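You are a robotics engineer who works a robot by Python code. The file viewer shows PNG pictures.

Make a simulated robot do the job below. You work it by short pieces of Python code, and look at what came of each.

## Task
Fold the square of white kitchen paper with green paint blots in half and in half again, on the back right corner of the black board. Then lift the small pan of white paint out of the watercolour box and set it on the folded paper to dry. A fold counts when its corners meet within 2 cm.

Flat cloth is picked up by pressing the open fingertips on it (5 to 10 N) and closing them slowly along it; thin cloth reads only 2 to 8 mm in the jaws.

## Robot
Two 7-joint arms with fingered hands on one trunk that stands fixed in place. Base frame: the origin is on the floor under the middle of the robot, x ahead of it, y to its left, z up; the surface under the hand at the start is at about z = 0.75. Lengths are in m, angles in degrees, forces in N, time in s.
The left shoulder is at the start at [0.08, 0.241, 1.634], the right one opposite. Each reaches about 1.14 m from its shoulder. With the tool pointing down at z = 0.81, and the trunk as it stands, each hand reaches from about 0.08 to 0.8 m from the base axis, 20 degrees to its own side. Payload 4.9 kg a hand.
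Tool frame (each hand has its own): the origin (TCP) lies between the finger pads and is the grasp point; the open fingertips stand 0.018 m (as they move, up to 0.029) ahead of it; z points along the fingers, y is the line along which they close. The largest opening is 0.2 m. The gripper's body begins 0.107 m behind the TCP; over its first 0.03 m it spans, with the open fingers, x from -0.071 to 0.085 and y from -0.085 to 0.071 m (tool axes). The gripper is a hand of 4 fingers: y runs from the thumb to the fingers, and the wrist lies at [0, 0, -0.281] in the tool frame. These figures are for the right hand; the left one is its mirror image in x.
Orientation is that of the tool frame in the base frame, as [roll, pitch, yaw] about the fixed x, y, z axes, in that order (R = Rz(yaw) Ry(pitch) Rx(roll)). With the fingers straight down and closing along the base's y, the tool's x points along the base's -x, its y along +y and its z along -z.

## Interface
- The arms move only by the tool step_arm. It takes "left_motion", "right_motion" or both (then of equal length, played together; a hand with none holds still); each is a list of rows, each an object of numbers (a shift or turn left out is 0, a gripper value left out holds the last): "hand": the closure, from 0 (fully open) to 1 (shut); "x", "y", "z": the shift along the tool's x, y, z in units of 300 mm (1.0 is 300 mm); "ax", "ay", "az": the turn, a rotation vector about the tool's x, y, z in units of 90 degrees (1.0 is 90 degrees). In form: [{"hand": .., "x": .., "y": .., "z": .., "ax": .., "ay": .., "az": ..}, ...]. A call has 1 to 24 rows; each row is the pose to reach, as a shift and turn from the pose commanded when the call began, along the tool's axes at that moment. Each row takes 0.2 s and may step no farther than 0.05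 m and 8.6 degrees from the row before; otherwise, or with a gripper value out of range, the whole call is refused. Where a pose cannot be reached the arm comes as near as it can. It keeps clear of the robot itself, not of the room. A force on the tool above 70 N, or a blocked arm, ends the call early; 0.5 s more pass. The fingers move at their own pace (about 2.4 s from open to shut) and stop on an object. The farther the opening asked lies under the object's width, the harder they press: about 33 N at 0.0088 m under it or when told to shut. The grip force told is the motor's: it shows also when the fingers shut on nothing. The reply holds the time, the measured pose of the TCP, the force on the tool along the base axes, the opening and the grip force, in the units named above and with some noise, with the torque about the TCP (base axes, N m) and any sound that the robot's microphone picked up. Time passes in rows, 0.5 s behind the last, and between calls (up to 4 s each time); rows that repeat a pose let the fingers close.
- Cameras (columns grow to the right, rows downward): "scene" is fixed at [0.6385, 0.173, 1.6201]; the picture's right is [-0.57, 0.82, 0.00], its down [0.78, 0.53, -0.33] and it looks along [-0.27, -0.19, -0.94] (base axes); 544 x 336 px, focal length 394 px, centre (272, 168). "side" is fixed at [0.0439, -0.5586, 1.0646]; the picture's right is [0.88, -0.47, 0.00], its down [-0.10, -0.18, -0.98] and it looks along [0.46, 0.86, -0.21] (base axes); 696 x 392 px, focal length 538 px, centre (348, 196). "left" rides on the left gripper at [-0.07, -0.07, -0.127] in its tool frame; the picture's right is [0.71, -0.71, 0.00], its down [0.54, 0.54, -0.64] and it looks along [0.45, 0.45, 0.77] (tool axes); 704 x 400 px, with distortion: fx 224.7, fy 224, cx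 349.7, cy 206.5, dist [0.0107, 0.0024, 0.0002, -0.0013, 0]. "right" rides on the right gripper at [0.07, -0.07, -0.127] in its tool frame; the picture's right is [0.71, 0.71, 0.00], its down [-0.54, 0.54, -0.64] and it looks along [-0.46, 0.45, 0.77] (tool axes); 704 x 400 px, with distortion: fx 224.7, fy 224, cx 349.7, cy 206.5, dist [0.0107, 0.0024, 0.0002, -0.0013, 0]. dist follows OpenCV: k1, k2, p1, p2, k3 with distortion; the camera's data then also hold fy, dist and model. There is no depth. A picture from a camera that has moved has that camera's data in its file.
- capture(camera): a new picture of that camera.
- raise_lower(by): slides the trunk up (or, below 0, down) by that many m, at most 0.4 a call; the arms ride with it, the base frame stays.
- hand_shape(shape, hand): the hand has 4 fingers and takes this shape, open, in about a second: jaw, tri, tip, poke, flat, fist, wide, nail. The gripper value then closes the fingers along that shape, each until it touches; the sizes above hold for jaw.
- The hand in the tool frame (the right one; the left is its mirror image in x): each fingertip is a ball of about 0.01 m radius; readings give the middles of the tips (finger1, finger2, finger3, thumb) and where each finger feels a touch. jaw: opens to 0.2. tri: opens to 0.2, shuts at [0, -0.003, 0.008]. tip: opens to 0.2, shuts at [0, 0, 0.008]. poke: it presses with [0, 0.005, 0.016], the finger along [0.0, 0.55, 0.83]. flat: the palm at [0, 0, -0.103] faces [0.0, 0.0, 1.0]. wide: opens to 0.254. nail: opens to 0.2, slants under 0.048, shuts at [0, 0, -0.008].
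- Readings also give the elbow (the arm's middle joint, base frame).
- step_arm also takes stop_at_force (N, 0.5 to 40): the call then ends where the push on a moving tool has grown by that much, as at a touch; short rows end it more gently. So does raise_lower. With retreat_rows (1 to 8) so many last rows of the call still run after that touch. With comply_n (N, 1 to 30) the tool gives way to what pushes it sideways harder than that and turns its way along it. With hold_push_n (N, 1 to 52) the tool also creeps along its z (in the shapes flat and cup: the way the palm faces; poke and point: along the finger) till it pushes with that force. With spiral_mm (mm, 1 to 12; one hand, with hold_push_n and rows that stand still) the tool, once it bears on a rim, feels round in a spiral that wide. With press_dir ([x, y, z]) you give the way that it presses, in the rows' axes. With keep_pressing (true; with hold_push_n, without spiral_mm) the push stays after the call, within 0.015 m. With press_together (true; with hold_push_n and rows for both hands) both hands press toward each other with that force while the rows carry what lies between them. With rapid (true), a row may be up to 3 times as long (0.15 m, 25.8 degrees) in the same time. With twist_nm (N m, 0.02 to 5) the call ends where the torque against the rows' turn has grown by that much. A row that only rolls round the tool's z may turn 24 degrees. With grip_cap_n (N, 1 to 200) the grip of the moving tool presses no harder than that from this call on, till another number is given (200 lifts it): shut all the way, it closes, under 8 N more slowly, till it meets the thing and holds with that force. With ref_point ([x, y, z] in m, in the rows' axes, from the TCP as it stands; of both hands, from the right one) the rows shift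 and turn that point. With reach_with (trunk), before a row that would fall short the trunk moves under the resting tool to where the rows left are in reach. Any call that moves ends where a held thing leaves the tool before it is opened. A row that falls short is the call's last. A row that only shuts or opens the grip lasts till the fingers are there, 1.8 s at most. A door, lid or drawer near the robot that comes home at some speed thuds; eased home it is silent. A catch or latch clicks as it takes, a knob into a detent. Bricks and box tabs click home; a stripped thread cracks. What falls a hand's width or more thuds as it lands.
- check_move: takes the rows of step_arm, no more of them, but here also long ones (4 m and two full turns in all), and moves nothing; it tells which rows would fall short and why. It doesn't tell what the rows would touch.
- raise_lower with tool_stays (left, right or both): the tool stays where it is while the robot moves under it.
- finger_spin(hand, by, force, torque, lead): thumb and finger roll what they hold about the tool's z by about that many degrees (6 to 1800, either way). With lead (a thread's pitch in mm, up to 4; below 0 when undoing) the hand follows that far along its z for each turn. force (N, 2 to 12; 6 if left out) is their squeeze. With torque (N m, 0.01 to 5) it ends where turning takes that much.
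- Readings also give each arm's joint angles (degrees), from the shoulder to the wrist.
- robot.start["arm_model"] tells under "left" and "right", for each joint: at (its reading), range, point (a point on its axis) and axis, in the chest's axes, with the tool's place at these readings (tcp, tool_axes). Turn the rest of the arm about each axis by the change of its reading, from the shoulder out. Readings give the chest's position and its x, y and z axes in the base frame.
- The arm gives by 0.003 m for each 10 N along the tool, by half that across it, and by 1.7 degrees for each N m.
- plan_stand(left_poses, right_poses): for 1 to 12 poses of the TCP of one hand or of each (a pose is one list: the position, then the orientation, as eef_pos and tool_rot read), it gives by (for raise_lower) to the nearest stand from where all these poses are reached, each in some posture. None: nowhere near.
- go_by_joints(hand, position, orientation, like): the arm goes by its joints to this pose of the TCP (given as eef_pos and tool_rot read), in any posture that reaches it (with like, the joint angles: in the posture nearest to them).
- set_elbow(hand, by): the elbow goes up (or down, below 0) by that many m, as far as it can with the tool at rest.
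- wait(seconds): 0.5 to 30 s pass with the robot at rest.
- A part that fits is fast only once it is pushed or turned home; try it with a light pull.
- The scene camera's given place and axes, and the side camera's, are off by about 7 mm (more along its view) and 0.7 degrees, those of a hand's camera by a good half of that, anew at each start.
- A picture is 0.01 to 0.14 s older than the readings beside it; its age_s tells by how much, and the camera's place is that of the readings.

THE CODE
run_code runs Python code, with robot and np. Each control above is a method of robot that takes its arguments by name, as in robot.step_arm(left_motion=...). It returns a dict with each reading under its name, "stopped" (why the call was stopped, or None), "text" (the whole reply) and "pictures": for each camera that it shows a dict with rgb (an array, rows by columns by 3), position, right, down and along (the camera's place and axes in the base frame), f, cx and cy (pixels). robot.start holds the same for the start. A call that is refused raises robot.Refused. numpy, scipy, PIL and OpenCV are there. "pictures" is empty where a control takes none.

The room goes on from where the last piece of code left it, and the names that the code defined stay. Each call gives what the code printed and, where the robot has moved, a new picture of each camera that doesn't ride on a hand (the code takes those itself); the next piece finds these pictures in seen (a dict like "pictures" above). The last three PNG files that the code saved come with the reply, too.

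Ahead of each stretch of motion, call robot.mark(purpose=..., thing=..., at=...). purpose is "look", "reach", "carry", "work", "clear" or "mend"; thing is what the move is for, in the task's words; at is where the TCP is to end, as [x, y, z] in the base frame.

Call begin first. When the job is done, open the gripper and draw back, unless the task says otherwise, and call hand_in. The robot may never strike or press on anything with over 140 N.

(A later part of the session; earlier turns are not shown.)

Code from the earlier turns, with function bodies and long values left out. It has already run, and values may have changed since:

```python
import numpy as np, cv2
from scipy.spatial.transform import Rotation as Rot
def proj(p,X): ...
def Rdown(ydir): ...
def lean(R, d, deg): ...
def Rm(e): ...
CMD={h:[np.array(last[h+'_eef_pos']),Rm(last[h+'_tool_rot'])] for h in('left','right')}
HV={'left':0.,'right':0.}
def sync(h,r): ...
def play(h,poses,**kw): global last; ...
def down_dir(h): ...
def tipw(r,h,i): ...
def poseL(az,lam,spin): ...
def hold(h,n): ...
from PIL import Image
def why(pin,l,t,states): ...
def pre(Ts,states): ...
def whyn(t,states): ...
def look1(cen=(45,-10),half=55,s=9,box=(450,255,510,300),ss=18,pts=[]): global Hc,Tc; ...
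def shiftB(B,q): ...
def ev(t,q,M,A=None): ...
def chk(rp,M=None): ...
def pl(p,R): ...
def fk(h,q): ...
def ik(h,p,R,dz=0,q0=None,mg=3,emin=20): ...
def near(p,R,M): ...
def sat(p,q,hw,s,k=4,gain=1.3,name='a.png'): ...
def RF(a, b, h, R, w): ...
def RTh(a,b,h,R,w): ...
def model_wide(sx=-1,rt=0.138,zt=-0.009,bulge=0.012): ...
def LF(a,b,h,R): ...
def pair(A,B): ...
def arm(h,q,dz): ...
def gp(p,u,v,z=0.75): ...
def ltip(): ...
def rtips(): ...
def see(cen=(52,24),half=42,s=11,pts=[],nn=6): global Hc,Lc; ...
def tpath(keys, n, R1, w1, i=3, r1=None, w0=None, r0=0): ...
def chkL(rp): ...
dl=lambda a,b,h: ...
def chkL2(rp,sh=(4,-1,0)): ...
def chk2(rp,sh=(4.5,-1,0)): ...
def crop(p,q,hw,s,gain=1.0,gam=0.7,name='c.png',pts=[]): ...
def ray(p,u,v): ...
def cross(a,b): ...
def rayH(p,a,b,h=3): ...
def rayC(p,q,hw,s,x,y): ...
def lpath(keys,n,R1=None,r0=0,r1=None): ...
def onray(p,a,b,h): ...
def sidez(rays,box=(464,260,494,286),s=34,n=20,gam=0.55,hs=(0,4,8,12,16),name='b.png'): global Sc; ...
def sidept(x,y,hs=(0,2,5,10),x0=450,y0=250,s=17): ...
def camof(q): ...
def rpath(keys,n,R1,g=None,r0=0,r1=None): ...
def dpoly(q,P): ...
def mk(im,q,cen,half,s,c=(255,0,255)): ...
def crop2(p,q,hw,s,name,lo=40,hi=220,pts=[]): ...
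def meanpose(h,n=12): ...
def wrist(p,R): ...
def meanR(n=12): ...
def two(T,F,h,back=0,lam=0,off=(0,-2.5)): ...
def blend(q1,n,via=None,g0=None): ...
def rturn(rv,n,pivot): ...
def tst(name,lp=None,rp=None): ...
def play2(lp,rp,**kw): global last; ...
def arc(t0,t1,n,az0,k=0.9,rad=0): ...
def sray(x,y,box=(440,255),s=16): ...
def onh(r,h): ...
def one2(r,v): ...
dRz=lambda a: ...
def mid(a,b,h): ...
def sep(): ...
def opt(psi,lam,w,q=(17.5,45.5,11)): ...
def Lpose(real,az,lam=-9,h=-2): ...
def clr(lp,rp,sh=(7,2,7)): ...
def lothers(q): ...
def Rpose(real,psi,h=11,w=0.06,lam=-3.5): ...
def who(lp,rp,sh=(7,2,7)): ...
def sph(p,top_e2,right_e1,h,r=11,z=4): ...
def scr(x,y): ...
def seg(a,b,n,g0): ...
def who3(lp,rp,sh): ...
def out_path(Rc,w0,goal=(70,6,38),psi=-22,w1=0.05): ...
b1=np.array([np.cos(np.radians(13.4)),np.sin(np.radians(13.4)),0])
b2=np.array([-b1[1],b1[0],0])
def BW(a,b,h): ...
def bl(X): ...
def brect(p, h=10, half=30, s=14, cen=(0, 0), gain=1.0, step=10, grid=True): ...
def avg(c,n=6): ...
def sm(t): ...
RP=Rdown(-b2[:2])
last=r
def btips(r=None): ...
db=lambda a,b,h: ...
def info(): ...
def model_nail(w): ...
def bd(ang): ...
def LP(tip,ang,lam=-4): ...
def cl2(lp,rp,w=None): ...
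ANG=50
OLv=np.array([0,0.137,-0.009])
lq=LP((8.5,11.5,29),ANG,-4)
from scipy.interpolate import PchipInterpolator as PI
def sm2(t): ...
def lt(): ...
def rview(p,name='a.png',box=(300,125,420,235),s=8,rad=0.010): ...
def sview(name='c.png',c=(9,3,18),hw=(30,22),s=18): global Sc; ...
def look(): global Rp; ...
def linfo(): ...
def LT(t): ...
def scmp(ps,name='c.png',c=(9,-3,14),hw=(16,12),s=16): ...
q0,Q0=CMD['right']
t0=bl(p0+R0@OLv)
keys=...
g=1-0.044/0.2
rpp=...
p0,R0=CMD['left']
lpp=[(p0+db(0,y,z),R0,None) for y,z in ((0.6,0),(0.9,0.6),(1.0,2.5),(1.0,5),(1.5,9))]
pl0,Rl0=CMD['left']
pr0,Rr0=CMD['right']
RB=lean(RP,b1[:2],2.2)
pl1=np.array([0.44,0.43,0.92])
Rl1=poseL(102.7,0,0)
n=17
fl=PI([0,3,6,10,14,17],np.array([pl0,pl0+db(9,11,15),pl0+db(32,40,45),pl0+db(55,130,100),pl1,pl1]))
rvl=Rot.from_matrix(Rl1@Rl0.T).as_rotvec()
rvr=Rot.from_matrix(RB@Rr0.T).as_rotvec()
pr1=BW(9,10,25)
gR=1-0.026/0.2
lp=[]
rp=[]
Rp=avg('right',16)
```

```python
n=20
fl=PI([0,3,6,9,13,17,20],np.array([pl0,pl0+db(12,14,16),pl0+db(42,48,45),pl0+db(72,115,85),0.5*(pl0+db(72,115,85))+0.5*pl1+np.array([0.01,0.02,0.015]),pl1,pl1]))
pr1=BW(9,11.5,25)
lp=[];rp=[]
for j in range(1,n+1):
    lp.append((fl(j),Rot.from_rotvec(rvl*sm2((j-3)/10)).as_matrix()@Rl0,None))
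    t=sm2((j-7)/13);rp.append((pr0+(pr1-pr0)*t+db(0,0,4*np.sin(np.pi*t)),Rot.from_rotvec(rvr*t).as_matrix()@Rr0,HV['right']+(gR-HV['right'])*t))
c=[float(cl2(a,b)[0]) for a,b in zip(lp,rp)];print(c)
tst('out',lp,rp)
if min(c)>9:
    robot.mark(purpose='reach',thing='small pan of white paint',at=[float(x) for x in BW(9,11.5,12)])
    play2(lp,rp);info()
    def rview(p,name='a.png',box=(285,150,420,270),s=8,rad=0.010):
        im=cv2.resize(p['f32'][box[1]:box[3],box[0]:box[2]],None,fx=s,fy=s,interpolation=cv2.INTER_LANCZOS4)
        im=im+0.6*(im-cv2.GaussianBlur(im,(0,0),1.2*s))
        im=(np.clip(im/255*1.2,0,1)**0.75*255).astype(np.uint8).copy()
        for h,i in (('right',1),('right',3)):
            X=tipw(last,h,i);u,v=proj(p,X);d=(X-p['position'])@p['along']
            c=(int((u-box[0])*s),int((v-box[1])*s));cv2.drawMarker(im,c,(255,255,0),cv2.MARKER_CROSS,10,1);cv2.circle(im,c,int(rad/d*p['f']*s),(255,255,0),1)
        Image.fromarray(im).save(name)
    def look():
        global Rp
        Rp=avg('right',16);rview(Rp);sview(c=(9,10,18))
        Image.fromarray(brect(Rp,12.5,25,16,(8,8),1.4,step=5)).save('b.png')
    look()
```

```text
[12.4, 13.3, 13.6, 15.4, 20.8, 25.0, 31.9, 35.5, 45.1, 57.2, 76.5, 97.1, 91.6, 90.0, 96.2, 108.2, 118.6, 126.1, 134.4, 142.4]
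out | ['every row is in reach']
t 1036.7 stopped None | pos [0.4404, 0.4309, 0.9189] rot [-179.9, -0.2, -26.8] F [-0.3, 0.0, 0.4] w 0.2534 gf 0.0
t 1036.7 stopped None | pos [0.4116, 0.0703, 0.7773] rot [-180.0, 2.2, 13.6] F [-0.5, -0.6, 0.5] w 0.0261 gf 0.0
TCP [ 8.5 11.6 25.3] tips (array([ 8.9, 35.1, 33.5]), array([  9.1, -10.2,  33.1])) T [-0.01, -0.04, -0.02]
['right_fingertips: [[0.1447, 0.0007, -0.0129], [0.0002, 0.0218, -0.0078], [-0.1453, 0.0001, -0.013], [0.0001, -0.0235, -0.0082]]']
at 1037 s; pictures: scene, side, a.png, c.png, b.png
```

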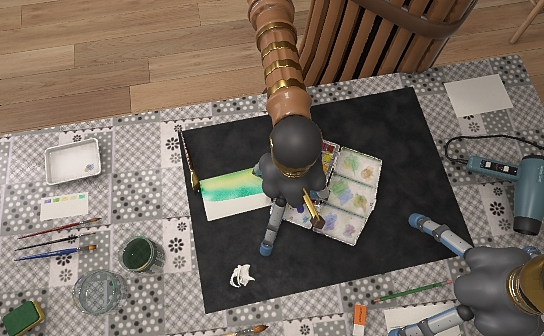

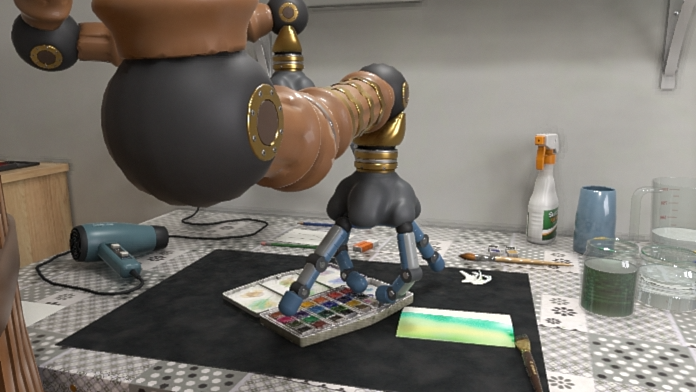

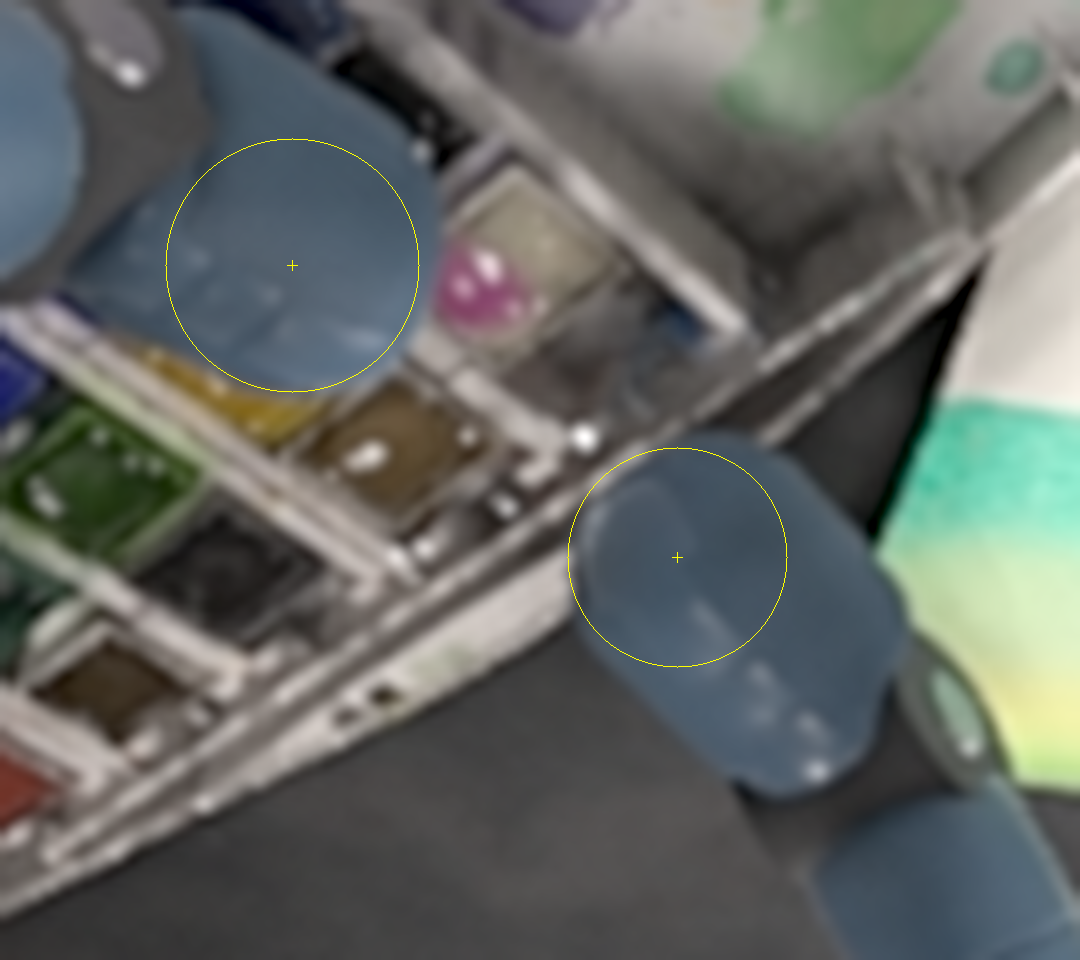

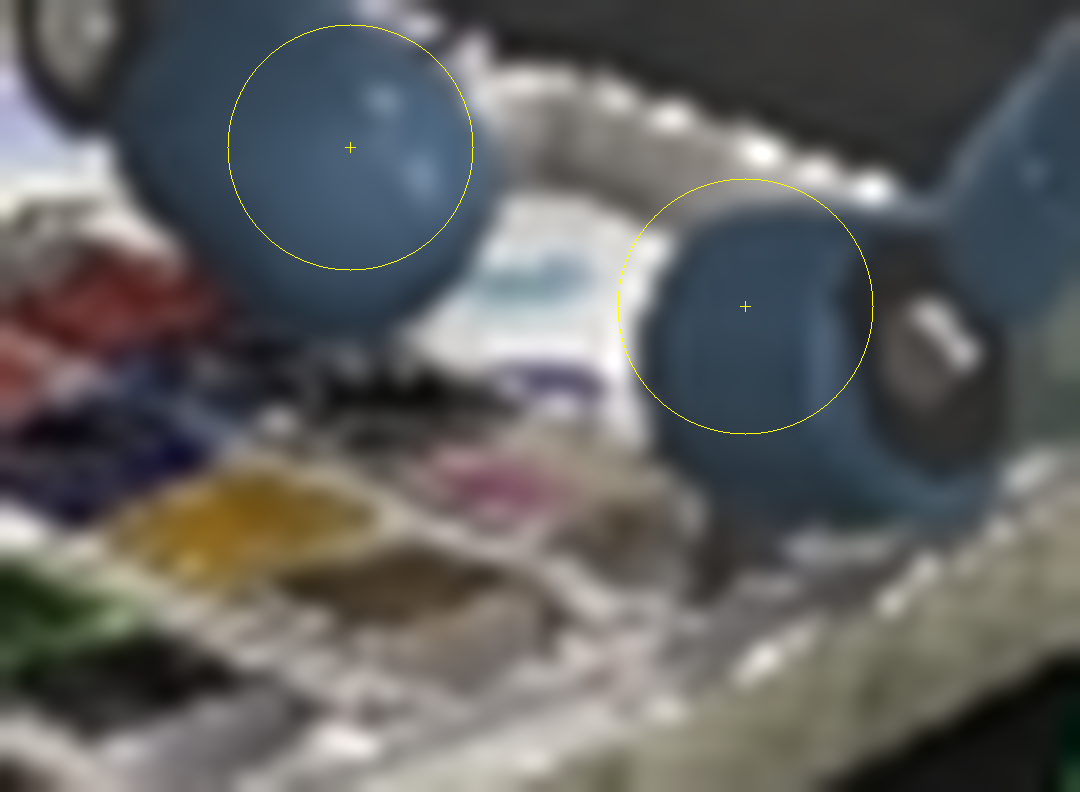

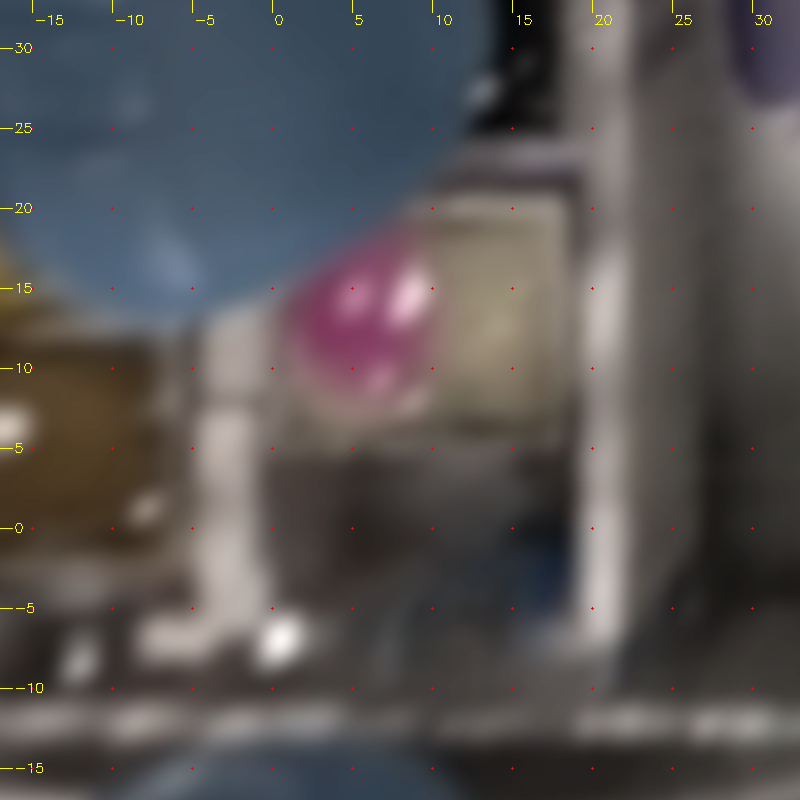

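```python
p0,R0=CMD['right'];print(bl(p0))
g=1-0.021/0.2
rp=[(p0+db(-0.7,-0.6,-z),R0,g) for z in (2.5,5,7.5,9.3,10.5,11.5,12.5,13.5)]
play('right',rp,stop_at_force=2.0);info()
play('right',hold('right',5),hold_push_n=9,press_dir=down_dir('right'),keep_pressing=True);info()
def rtouch():
    for i,x in enumerate(last.get('right_touch') or []):
        if x is not None: print(' touch',i,x,np.round(bl(np.array(last['right_eef_pos'])+Rm(last['right_tool_rot'])@np.array(x)),1))
rtouch();look()
```

```text
[ 9.  11.5 25. ]
t 1038.9 stopped stopped in row 8 (right hand): the force on the tool changed by as much as was asked; the commanded pose now lies on the row's line, as far along as the tool got | pos [0.4118, 0.07, 0.7663] rot [-179.9, 2.2, 13.7] F [-0.3, -0.6, 1.7] w 0.0212 gf 0.0
TCP [ 8.7 11.3 14.3] tips (array([ 8.7, 31.2, 22.3]), array([ 9.2, -8.7, 22.9])) T [0.01, 0.03, 0.04]
['right_fingertips: [[0.1463, -0.0003, -0.0127], [0.0001, 0.02, -0.0086], [-0.1457, 0.0007, -0.0147], [-0.0002, -0.0199, -0.008]]', 'right_touch: [-, -, -, [0.0013, -0.0178, 0.0012]]']
t 1040.1 stopped None | pos [0.4125, 0.0701, 0.7644] rot [-179.6, 2.1, 13.8] F [-1.6, 0.5, 8.7] w 0.0214 gf 0.0
TCP [ 9.4 11.2 12.4] tips (array([ 9.6, 30.7, 21.5]), array([ 9.9, -8.8, 20.9])) T [0.11, 0.08, 0.03]
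['right_fingertips: [[0.1463, -0.0003, -0.0127], [0.0001, 0.02, -0.0086], [-0.1457, 0.0007, -0.0147], [0.0, -0.0195, -0.009]]', 'right_touch: [-, [0.0003, 0.0218, 0.0005], -, [0.0025, -0.0182, 0.0002]]']
 touch 1 [0.0003, 0.0218, 0.0005] [  9.8 -10.6  11.7]
 touch 3 [0.0025, -0.0182, 0.0002] [11.7 29.5 12.2]
at 1040 s; pictures: scene, side, a.png, c.png, b.png
```

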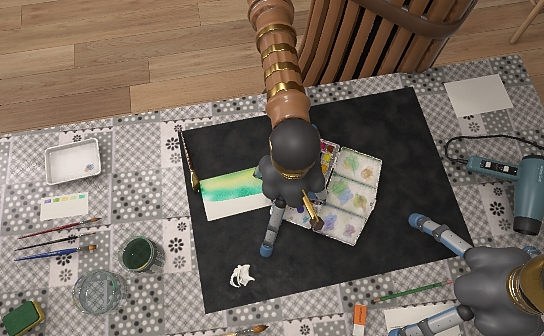

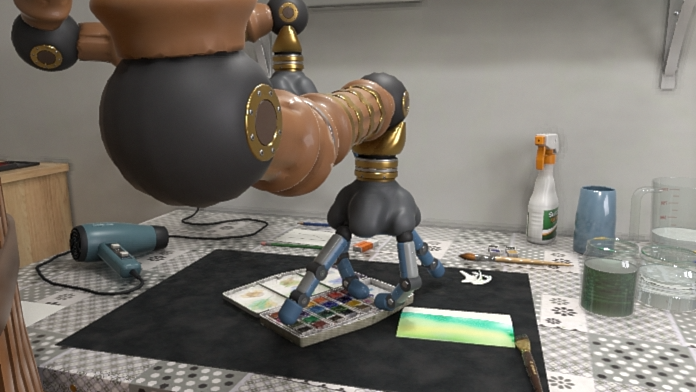

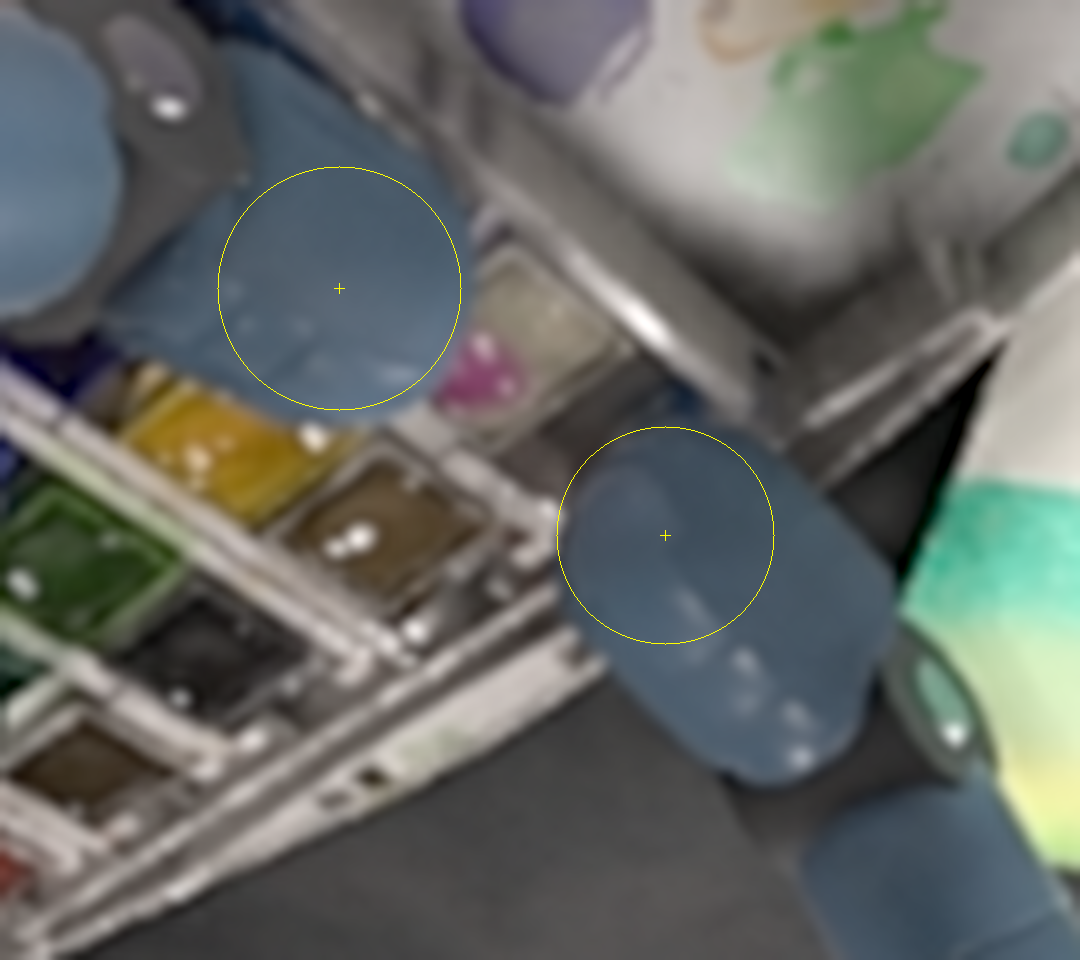

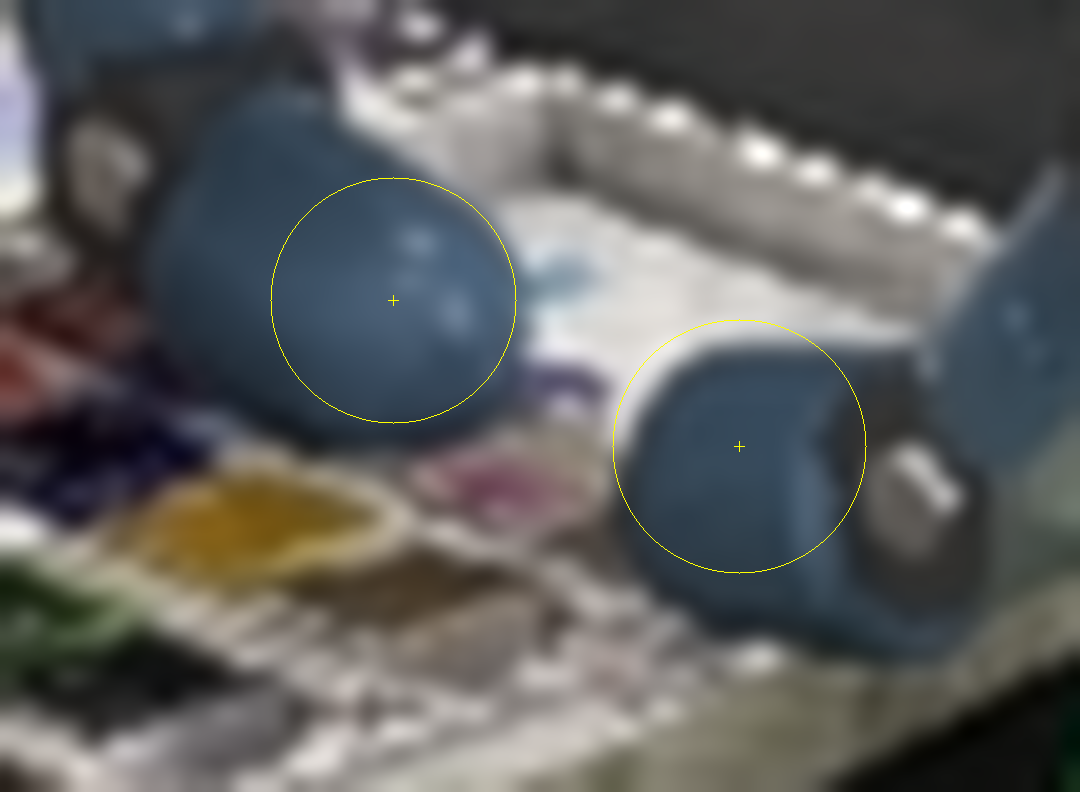

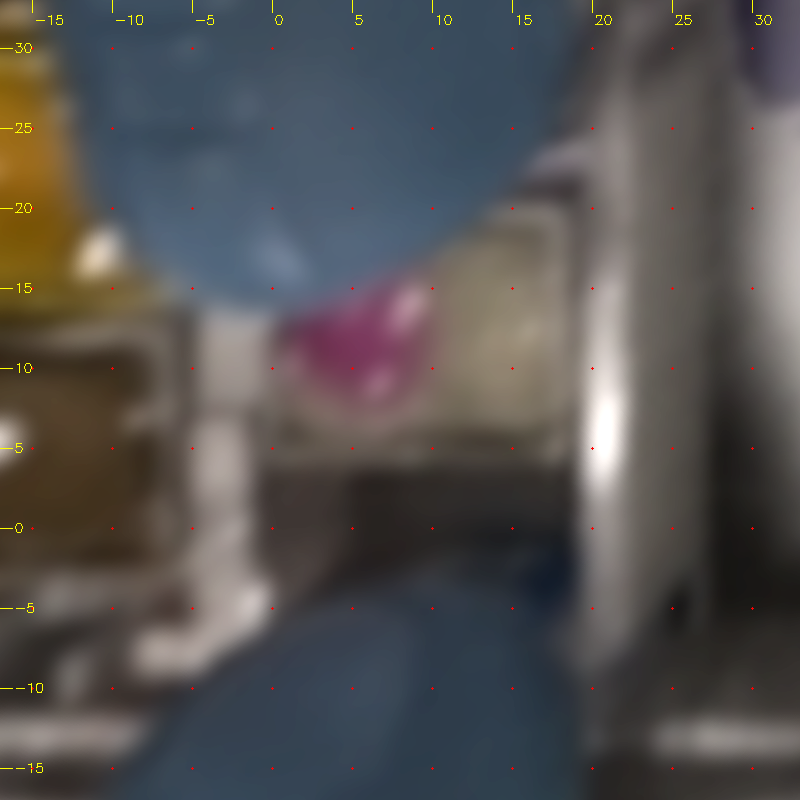

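```python
play('right',hold('right',4),hold_push_n=13,press_dir=down_dir('right'),keep_pressing=True);info();rtouch()
p0,R0=CMD['right'];g=1-0.009/0.2
rp=[(p0+db(0,y,0),R0,gg) for y,gg in ((0.9,1-0.0175/0.2),(1.8,1-0.014/0.2),(2.6,g),(3.2,g),(3.2,g),(3.2,g))]
play('right',rp,hold_push_n=13,press_dir=down_dir('right'),keep_pressing=True,grip_cap_n=4);info();rtouch()
look()
```

```text
t 1041.2 stopped None | pos [0.4126, 0.0701, 0.7644] rot [-179.5, 2.1, 13.8] F [-2.2, 0.0, 11.8] w 0.0214 gf 0.1
TCP [ 9.5 11.2 12.4] tips (array([ 9.7, 30.6, 21.6]), array([10. , -8.9, 20.8])) T [0.18, 0.04, 0.04]
['right_fingertips: [[0.1463, -0.0003, -0.0127], [0.0001, 0.02, -0.0086], [-0.1457, 0.0007, -0.0147], [0.0, -0.0195, -0.009]]', 'right_touch: [-, [-0.0005, 0.0219, 0.0008], -, [0.0013, -0.0174, 0.0018]]']
 touch 1 [-0.0005, 0.0219, 0.0008] [  9.1 -10.7  11.4]
 touch 3 [0.0013, -0.0174, 0.0018] [10.6 28.6 10.7]
t 1049.6 stopped None | pos [0.4122, 0.0736, 0.7622] rot [-179.8, 2.2, 13.5] F [-0.8, -1.6, 12.4] w 0.0148 gf 3.9
TCP [ 9.9 14.7 10.2] tips (array([ 9.8, 27.3, 22.4]), array([ 9.8,  0.1, 20.9])) T [0.0, 0.2, 0.0]
['right_fingertips: [[0.1294, 0.0009, -0.0005], [-0.0005, 0.0146, -0.0107], [-0.135, 0.0008, -0.0037], [-0.0005, -0.0126, -0.0121]]', 'right_touch: [[0.1301, 0.0006, 0.0064], [-0.0014, 0.0068, -0.0018], [-0.1339, 0.001, 0.0028], [0.0006, -0.014, -0.0015]]']
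 touch 0 [0.1301, 0.0006, 0.0064] [139.6  14.4  -1.2]
 touch 1 [-0.0014, 0.0068, -0.0018] [ 8.6  7.9 12. ]
 touch 2 [-0.1339, 0.001, 0.0028] [-124.    13.5   12.5]
 touch 3 [0.0006, -0.014, -0.0015] [10.5 28.7 11.7]
at 1050 s; pictures: scene, side, a.png, c.png, b.png
```

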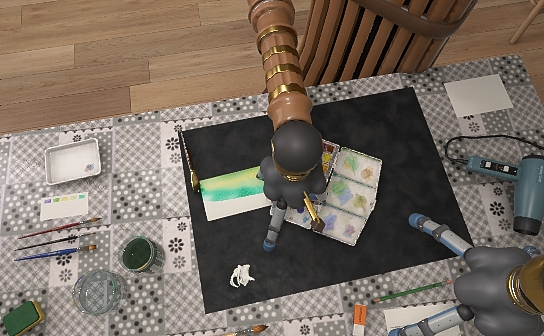

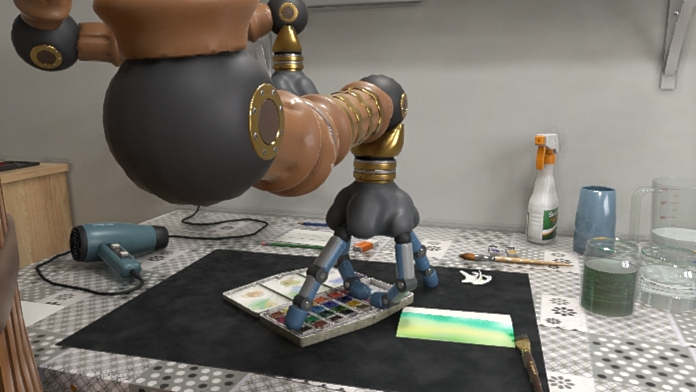

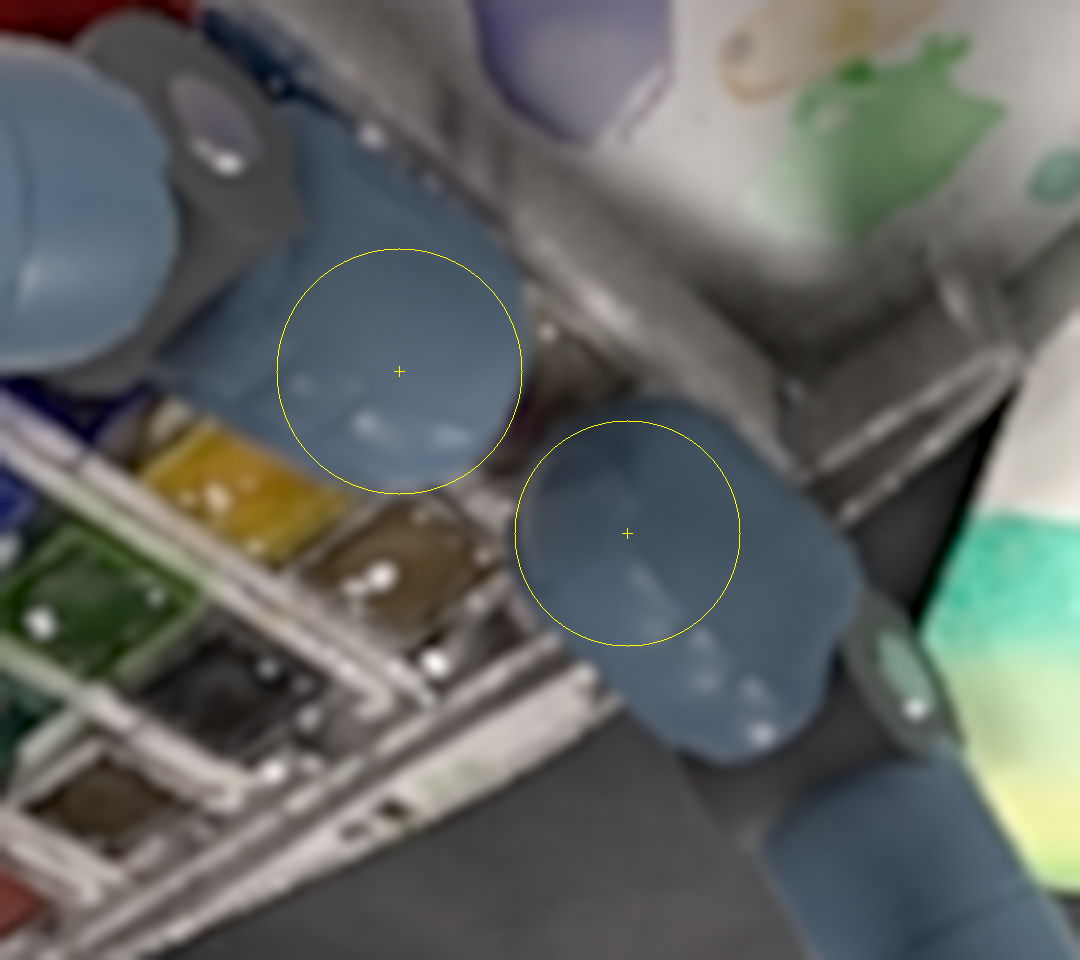

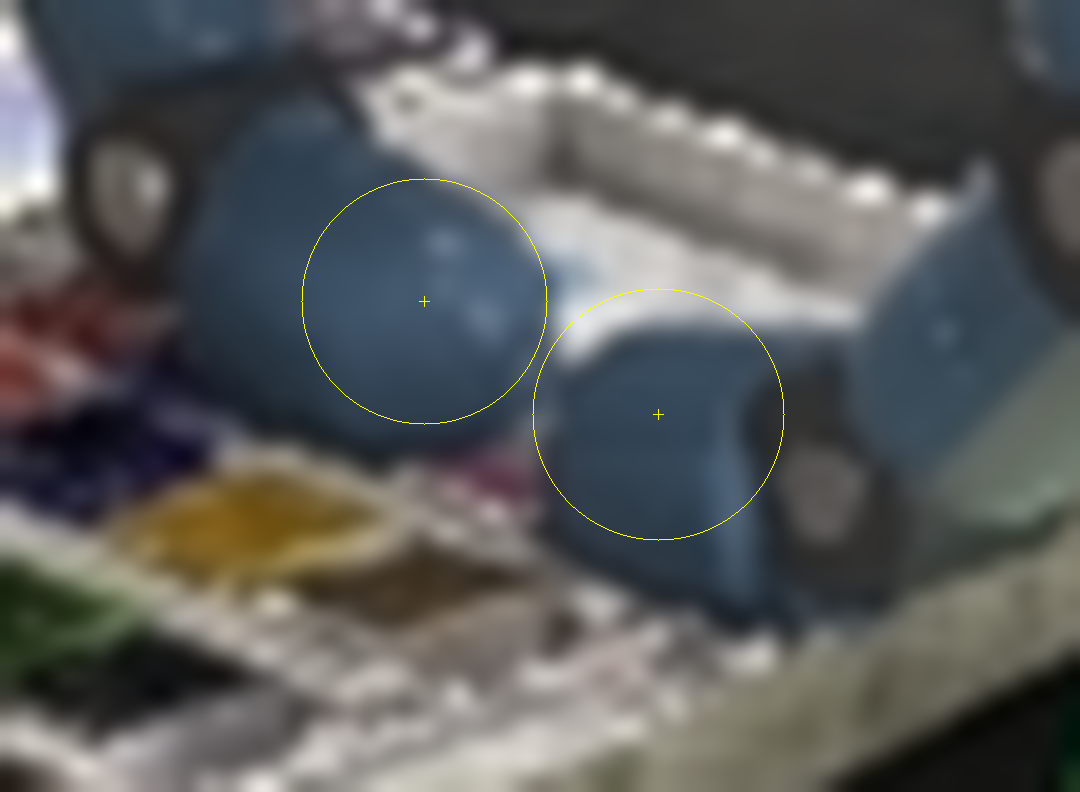

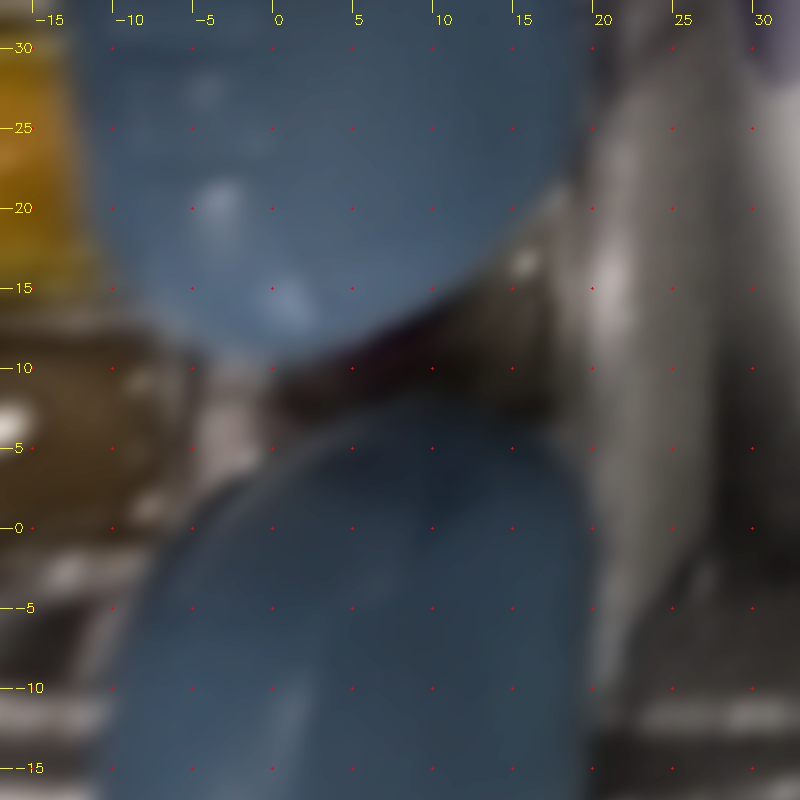

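```python
p0,R0=CMD['right']
robot.mark(purpose='carry',thing='small pan of white paint',at=[float(x) for x in p0+db(0,0,14)])
rp=[(p0+db(0,0,z),R0,None) for z in (1,2.5,4,5.5,7,8.5,10,11.5)]
play('right',rp,grip_cap_n=2.5);info();rtouch()
look()
```

```text
t 1051.7 stopped None | pos [0.4118, 0.0725, 0.7689] rot [180.0, 2.0, 13.4] F [0.8, 0.0, 0.2] w 0.0092 gf 0.1
TCP [ 9.2 13.7 16.9] tips (array([ 9.8, 27. , 24.9]), array([ 9.7, -0.1, 24.5])) T [0.01, 0.02, 0.04]
['right_fingertips: [[0.1445, 0.0, -0.0126], [0.0002, 0.0138, -0.0076], [-0.1456, 0.001, -0.0119], [0.0003, -0.0133, -0.008]]']
at 1052 s; pictures: scene, side, a.png, c.png, b.png
```

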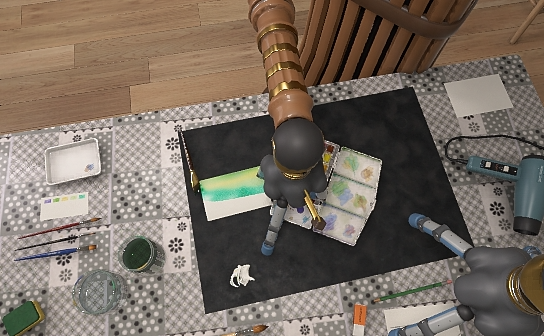

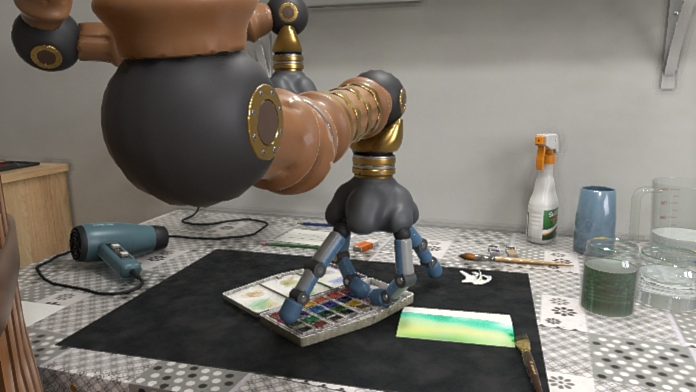

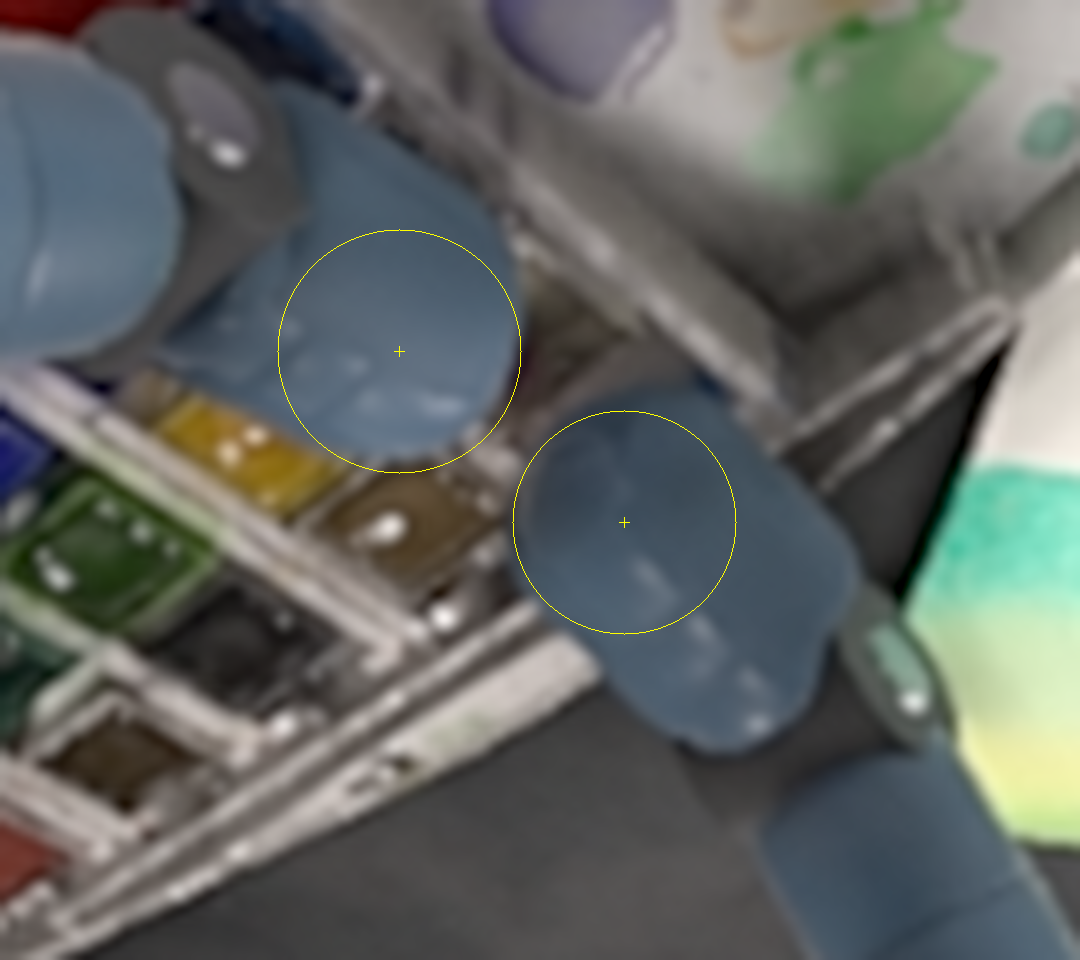

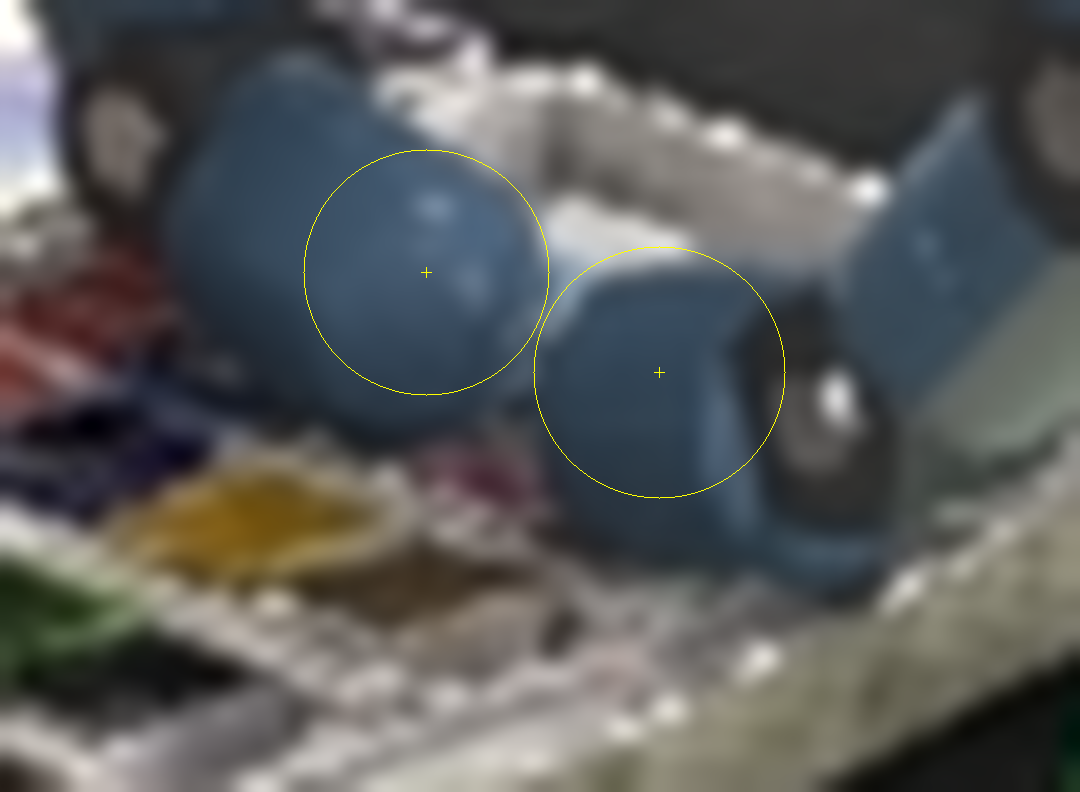

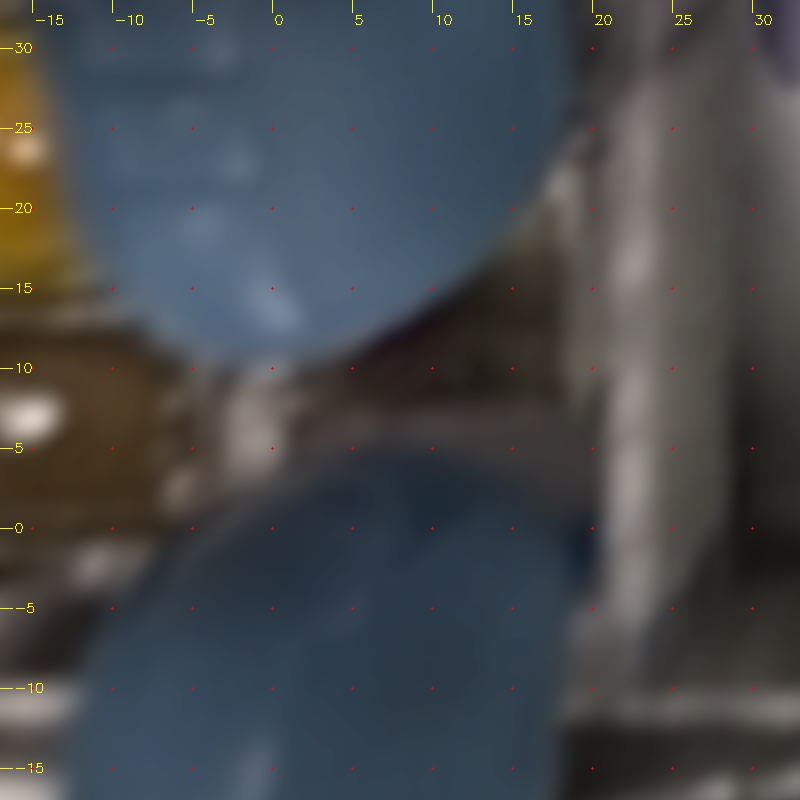

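```python
sync('right',last);sync('left',last)
pr0,Rr0=CMD['right'];pl0,Rl0=CMD['left']
RA=lean(Rdown(b1[:2]),-b2[:2],2.5)
pr1=BW(10,-2,26);gR=1-0.044/0.2
lq=LP((10.5,19,29),ANG,-4)
n=23
fl=PI([0,3,10,15,19,22,23],np.array([pl0,pl0+(lq[0]-pl0)*0.05,lq[0]+db(62,105,85),lq[0]+db(32,38,45),lq[0]+db(9,11,16),lq[0]+db(0,0,0.5),lq[0]]))
rvl=Rot.from_matrix(lq[1]@Rl0.T).as_rotvec();rvr=Rot.from_matrix(RA@Rr0.T).as_rotvec()
lp=[];rp=[]
for j in range(1,n+1):
    lp.append((fl(j),Rot.from_rotvec(rvl*sm2((j-3)/10)).as_matrix()@Rl0,None))
    t=sm2((j-2)/13);tz=sm2(j/3);d=pr1-pr0
    rp.append((pr0+d*np.array([t,t,tz])+db(0,0,3*np.sin(np.pi*t)),Rot.from_rotvec(rvr*t).as_matrix()@Rr0,HV['right']+(gR-HV['right'])*sm2((j-1)/5)))
c=[float(cl2(a,b)[0]) for a,b in zip(lp,rp)];print(c)
tst('in',lp,rp)
if min(c)>9:
    robot.mark(purpose='mend',thing='small pan of white paint',at=[float(x) for x in lq[0]])
    play2(lp[:17],rp[:17]);info();linfo()
    Rp=avg('right',16);Image.fromarray(brect(Rp,12.5,25,16,(8,8),1.4,step=5)).save('b.png')
```

```text
[139.7, 135.5, 122.3, 104.8, 82.6, 60.8, 45.7, 43.3, 44.8, 20.7, 3.8, -0.5, 6.5, 12.5, 18.3, 15.8, 13.4, 12.8, 11.7, 12.4, 11.8, 11.8, 11.9]
in | ['every row is in reach']
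at 1052 s; pictures: scene, side
```

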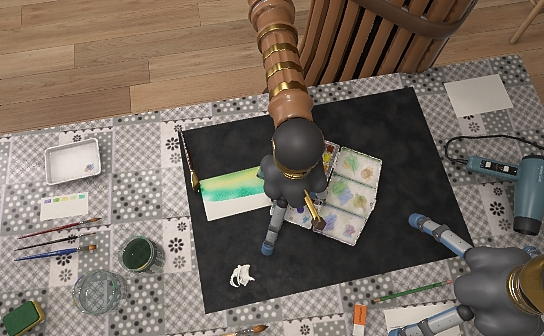

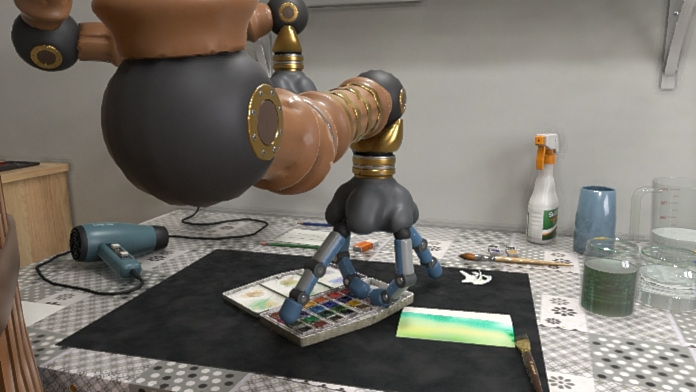

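```python
pr1=BW(10,2,26)
n=25
fl=PI([0,4,13,18,21,24,25],np.array([pl0,pl0+(lq[0]-pl0)*0.05,lq[0]+db(66,105,85),lq[0]+db(32,38,45),lq[0]+db(11,13,18),lq[0]+db(0,0,0.7),lq[0]]))
lp=[];rp=[]
for j in range(1,n+1):
    lp.append((fl(j),Rot.from_rotvec(rvl*sm2((j-3)/10)).as_matrix()@Rl0,None))
    t=sm2((j-1.5)/13);tz=sm2(j/3);d=pr1-pr0
    rp.append((pr0+d*np.array([t,t,tz])+db(0,0,3*np.sin(np.pi*t)),Rot.from_rotvec(rvr*t).as_matrix()@Rr0,HV['right']+(gR-HV['right'])*sm2((j-1)/5)))
c=[float(cl2(a,b)[0]) for a,b in zip(lp,rp)];print(c)
if min(c)>9:
    robot.mark(purpose='mend',thing='small pan of white paint',at=[float(x) for x in lq[0]])
    play2(lp[:19],rp[:19]);info();linfo()
    Rp=avg('right',16);Image.fromarray(brect(Rp,12.5,25,16,(8,8),1.4,step=5)).save('b.png')
```

```text
[140.5, 133.7, 121.7, 109.4, 95.9, 82.0, 71.4, 67.5, 71.4, 61.7, 45.7, 39.1, 38.0, 38.5, 33.7, 27.1, 21.7, 18.9, 16.4, 14.6, 13.4, 11.6, 11.1, 11.1, 11.1]
t 1055.9 stopped None | pos [0.4912, 0.2333, 0.8178] rot [-175.8, -0.2, -26.7] F [-0.2, -0.3, -0.8] w 0.2534 gf 0.1
t 1055.9 stopped None | pos [0.4149, 0.0612, 0.7794] rot [-179.5, -2.6, 103.3] F [0.0, 0.4, 0.7] w 0.0428 gf 0.1
TCP [ 9.6  2.  27.4] tips (array([-21.6,   1.1,  35.5]), array([41.7,  2.2, 34.6])) T [0.03, 0.0, -0.01]
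['right_fingertips: [[0.1445, 0.0, -0.0126], [0.0006, 0.032, -0.0075], [-0.146, -0.0004, -0.0131], [-0.0006, -0.0313, -0.0079]]']
Ltip [34.7 45.5 64.7] F [-0.3 -0.2 -0.8] T [-0.02, 0.0, 0.0] tip [0.0003, 0.1383, -0.0091]
touch None
at 1056 s; pictures: scene, side, b.png
```

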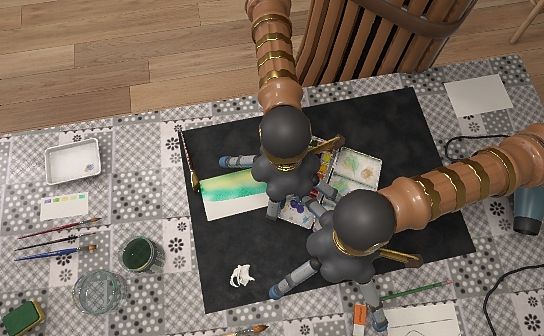

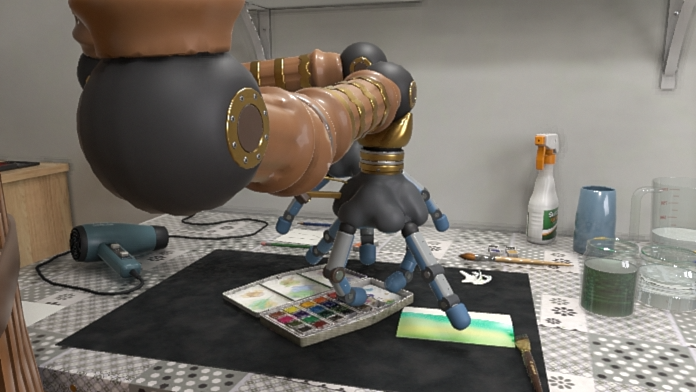

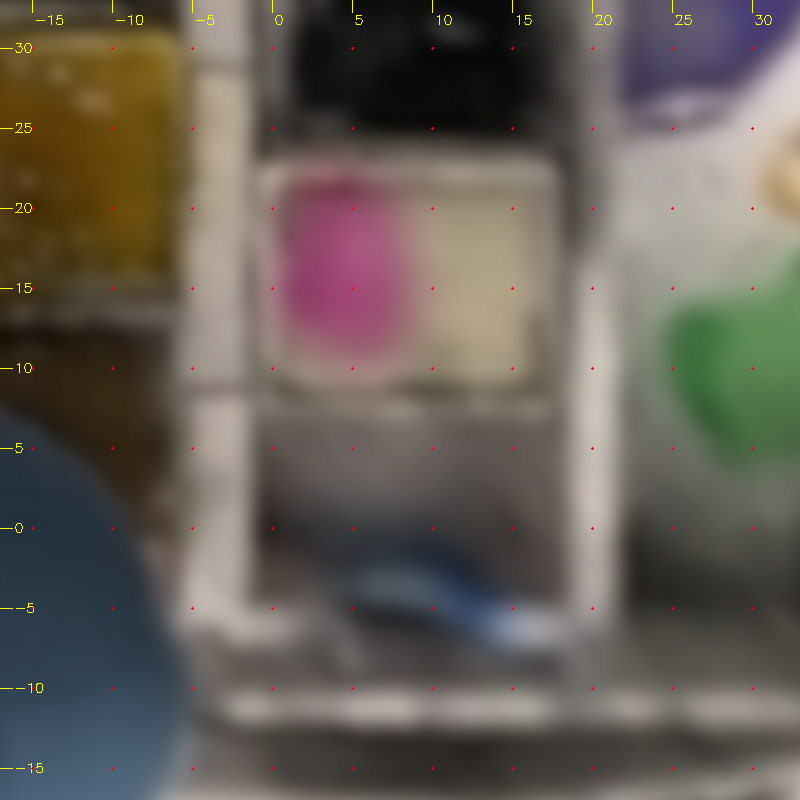

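```python
lp2=[(q[0]+db(-0.8,-0.5,0)*min(1,(i+1)/3),q[1],None) for i,q in enumerate(lp[19:])]
p1=lp2[-1][0];Rl=lq[1]
lp2=lp2[:-1]+[(p1+db(0,0,-2),Rl,None)]
play('left',lp2)
robot.mark(purpose='work',thing='small pan of white paint',at=[float(x) for x in p1+db(0,-10,-7)])
p0,R0=CMD['left']
play('left',[(p0+db(0,0,-z),R0,None) for z in (1.5,3,4,5,6,7,8)],stop_at_force=1.3);linfo()
Ra=avg('right',12)
p0,R0=CMD['left']
play('left',[(p0+db(0,-y,-0.5),R0,None) for y in (0,1,3,5.2,7.4,9.2,10,10)],hold_push_n=2.2,press_dir=down_dir('left'),keep_pressing=True);linfo()
Rp=avg('right',16);Image.fromarray(np.hstack([brect(p,12.5,22,13,(8,8),1.7,step=5) for p in (Ra,Rp)])).save('b.png')
sview(c=(9,6,18))
```

```text
t 1057.5 stopped None | pos [0.4732, 0.2005, 0.779] rot [-175.9, -0.2, -26.6] F [-0.3, 0.0, -0.1] w 0.2534 gf 0.0
t 1059.3 stopped stopped in row 7 (left hand): the force on the tool changed by as much as was asked; the commanded pose now lies on the row's line, as far along as the tool got | pos [0.472, 0.1984, 0.774] rot [-176.4, -0.2, -26.6] F [-0.2, -0.2, 1.5] w 0.2527 gf 0.0
Ltip [ 9.8 18.7 22. ] F [-0.2 -0.1  1.5] T [-0.18, 0.05, -0.01] tip [-0.0002, 0.1351, -0.0085]
touch [None, [-0.0003, 0.1358, 0.0012], None, None]
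 at [ 9.7 18.7 12.3]
t 1061.0 stopped None | pos [0.4741, 0.1903, 0.7729] rot [-176.4, -0.2, -26.6] F [-0.1, 1.1, 2.0] w 0.2533 gf 0.1
Ltip [ 8.4  8.4 21. ] F [0.2 1.1 2. ] T [-0.3, 0.13, -0.02] tip [-0.0002, 0.1376, -0.0088]
touch [None, [0.0, 0.1381, -0.0009], None, None]
 at [ 8.5  8.2 13.1]
at 1061 s; pictures: scene, side, b.png, c.png
```

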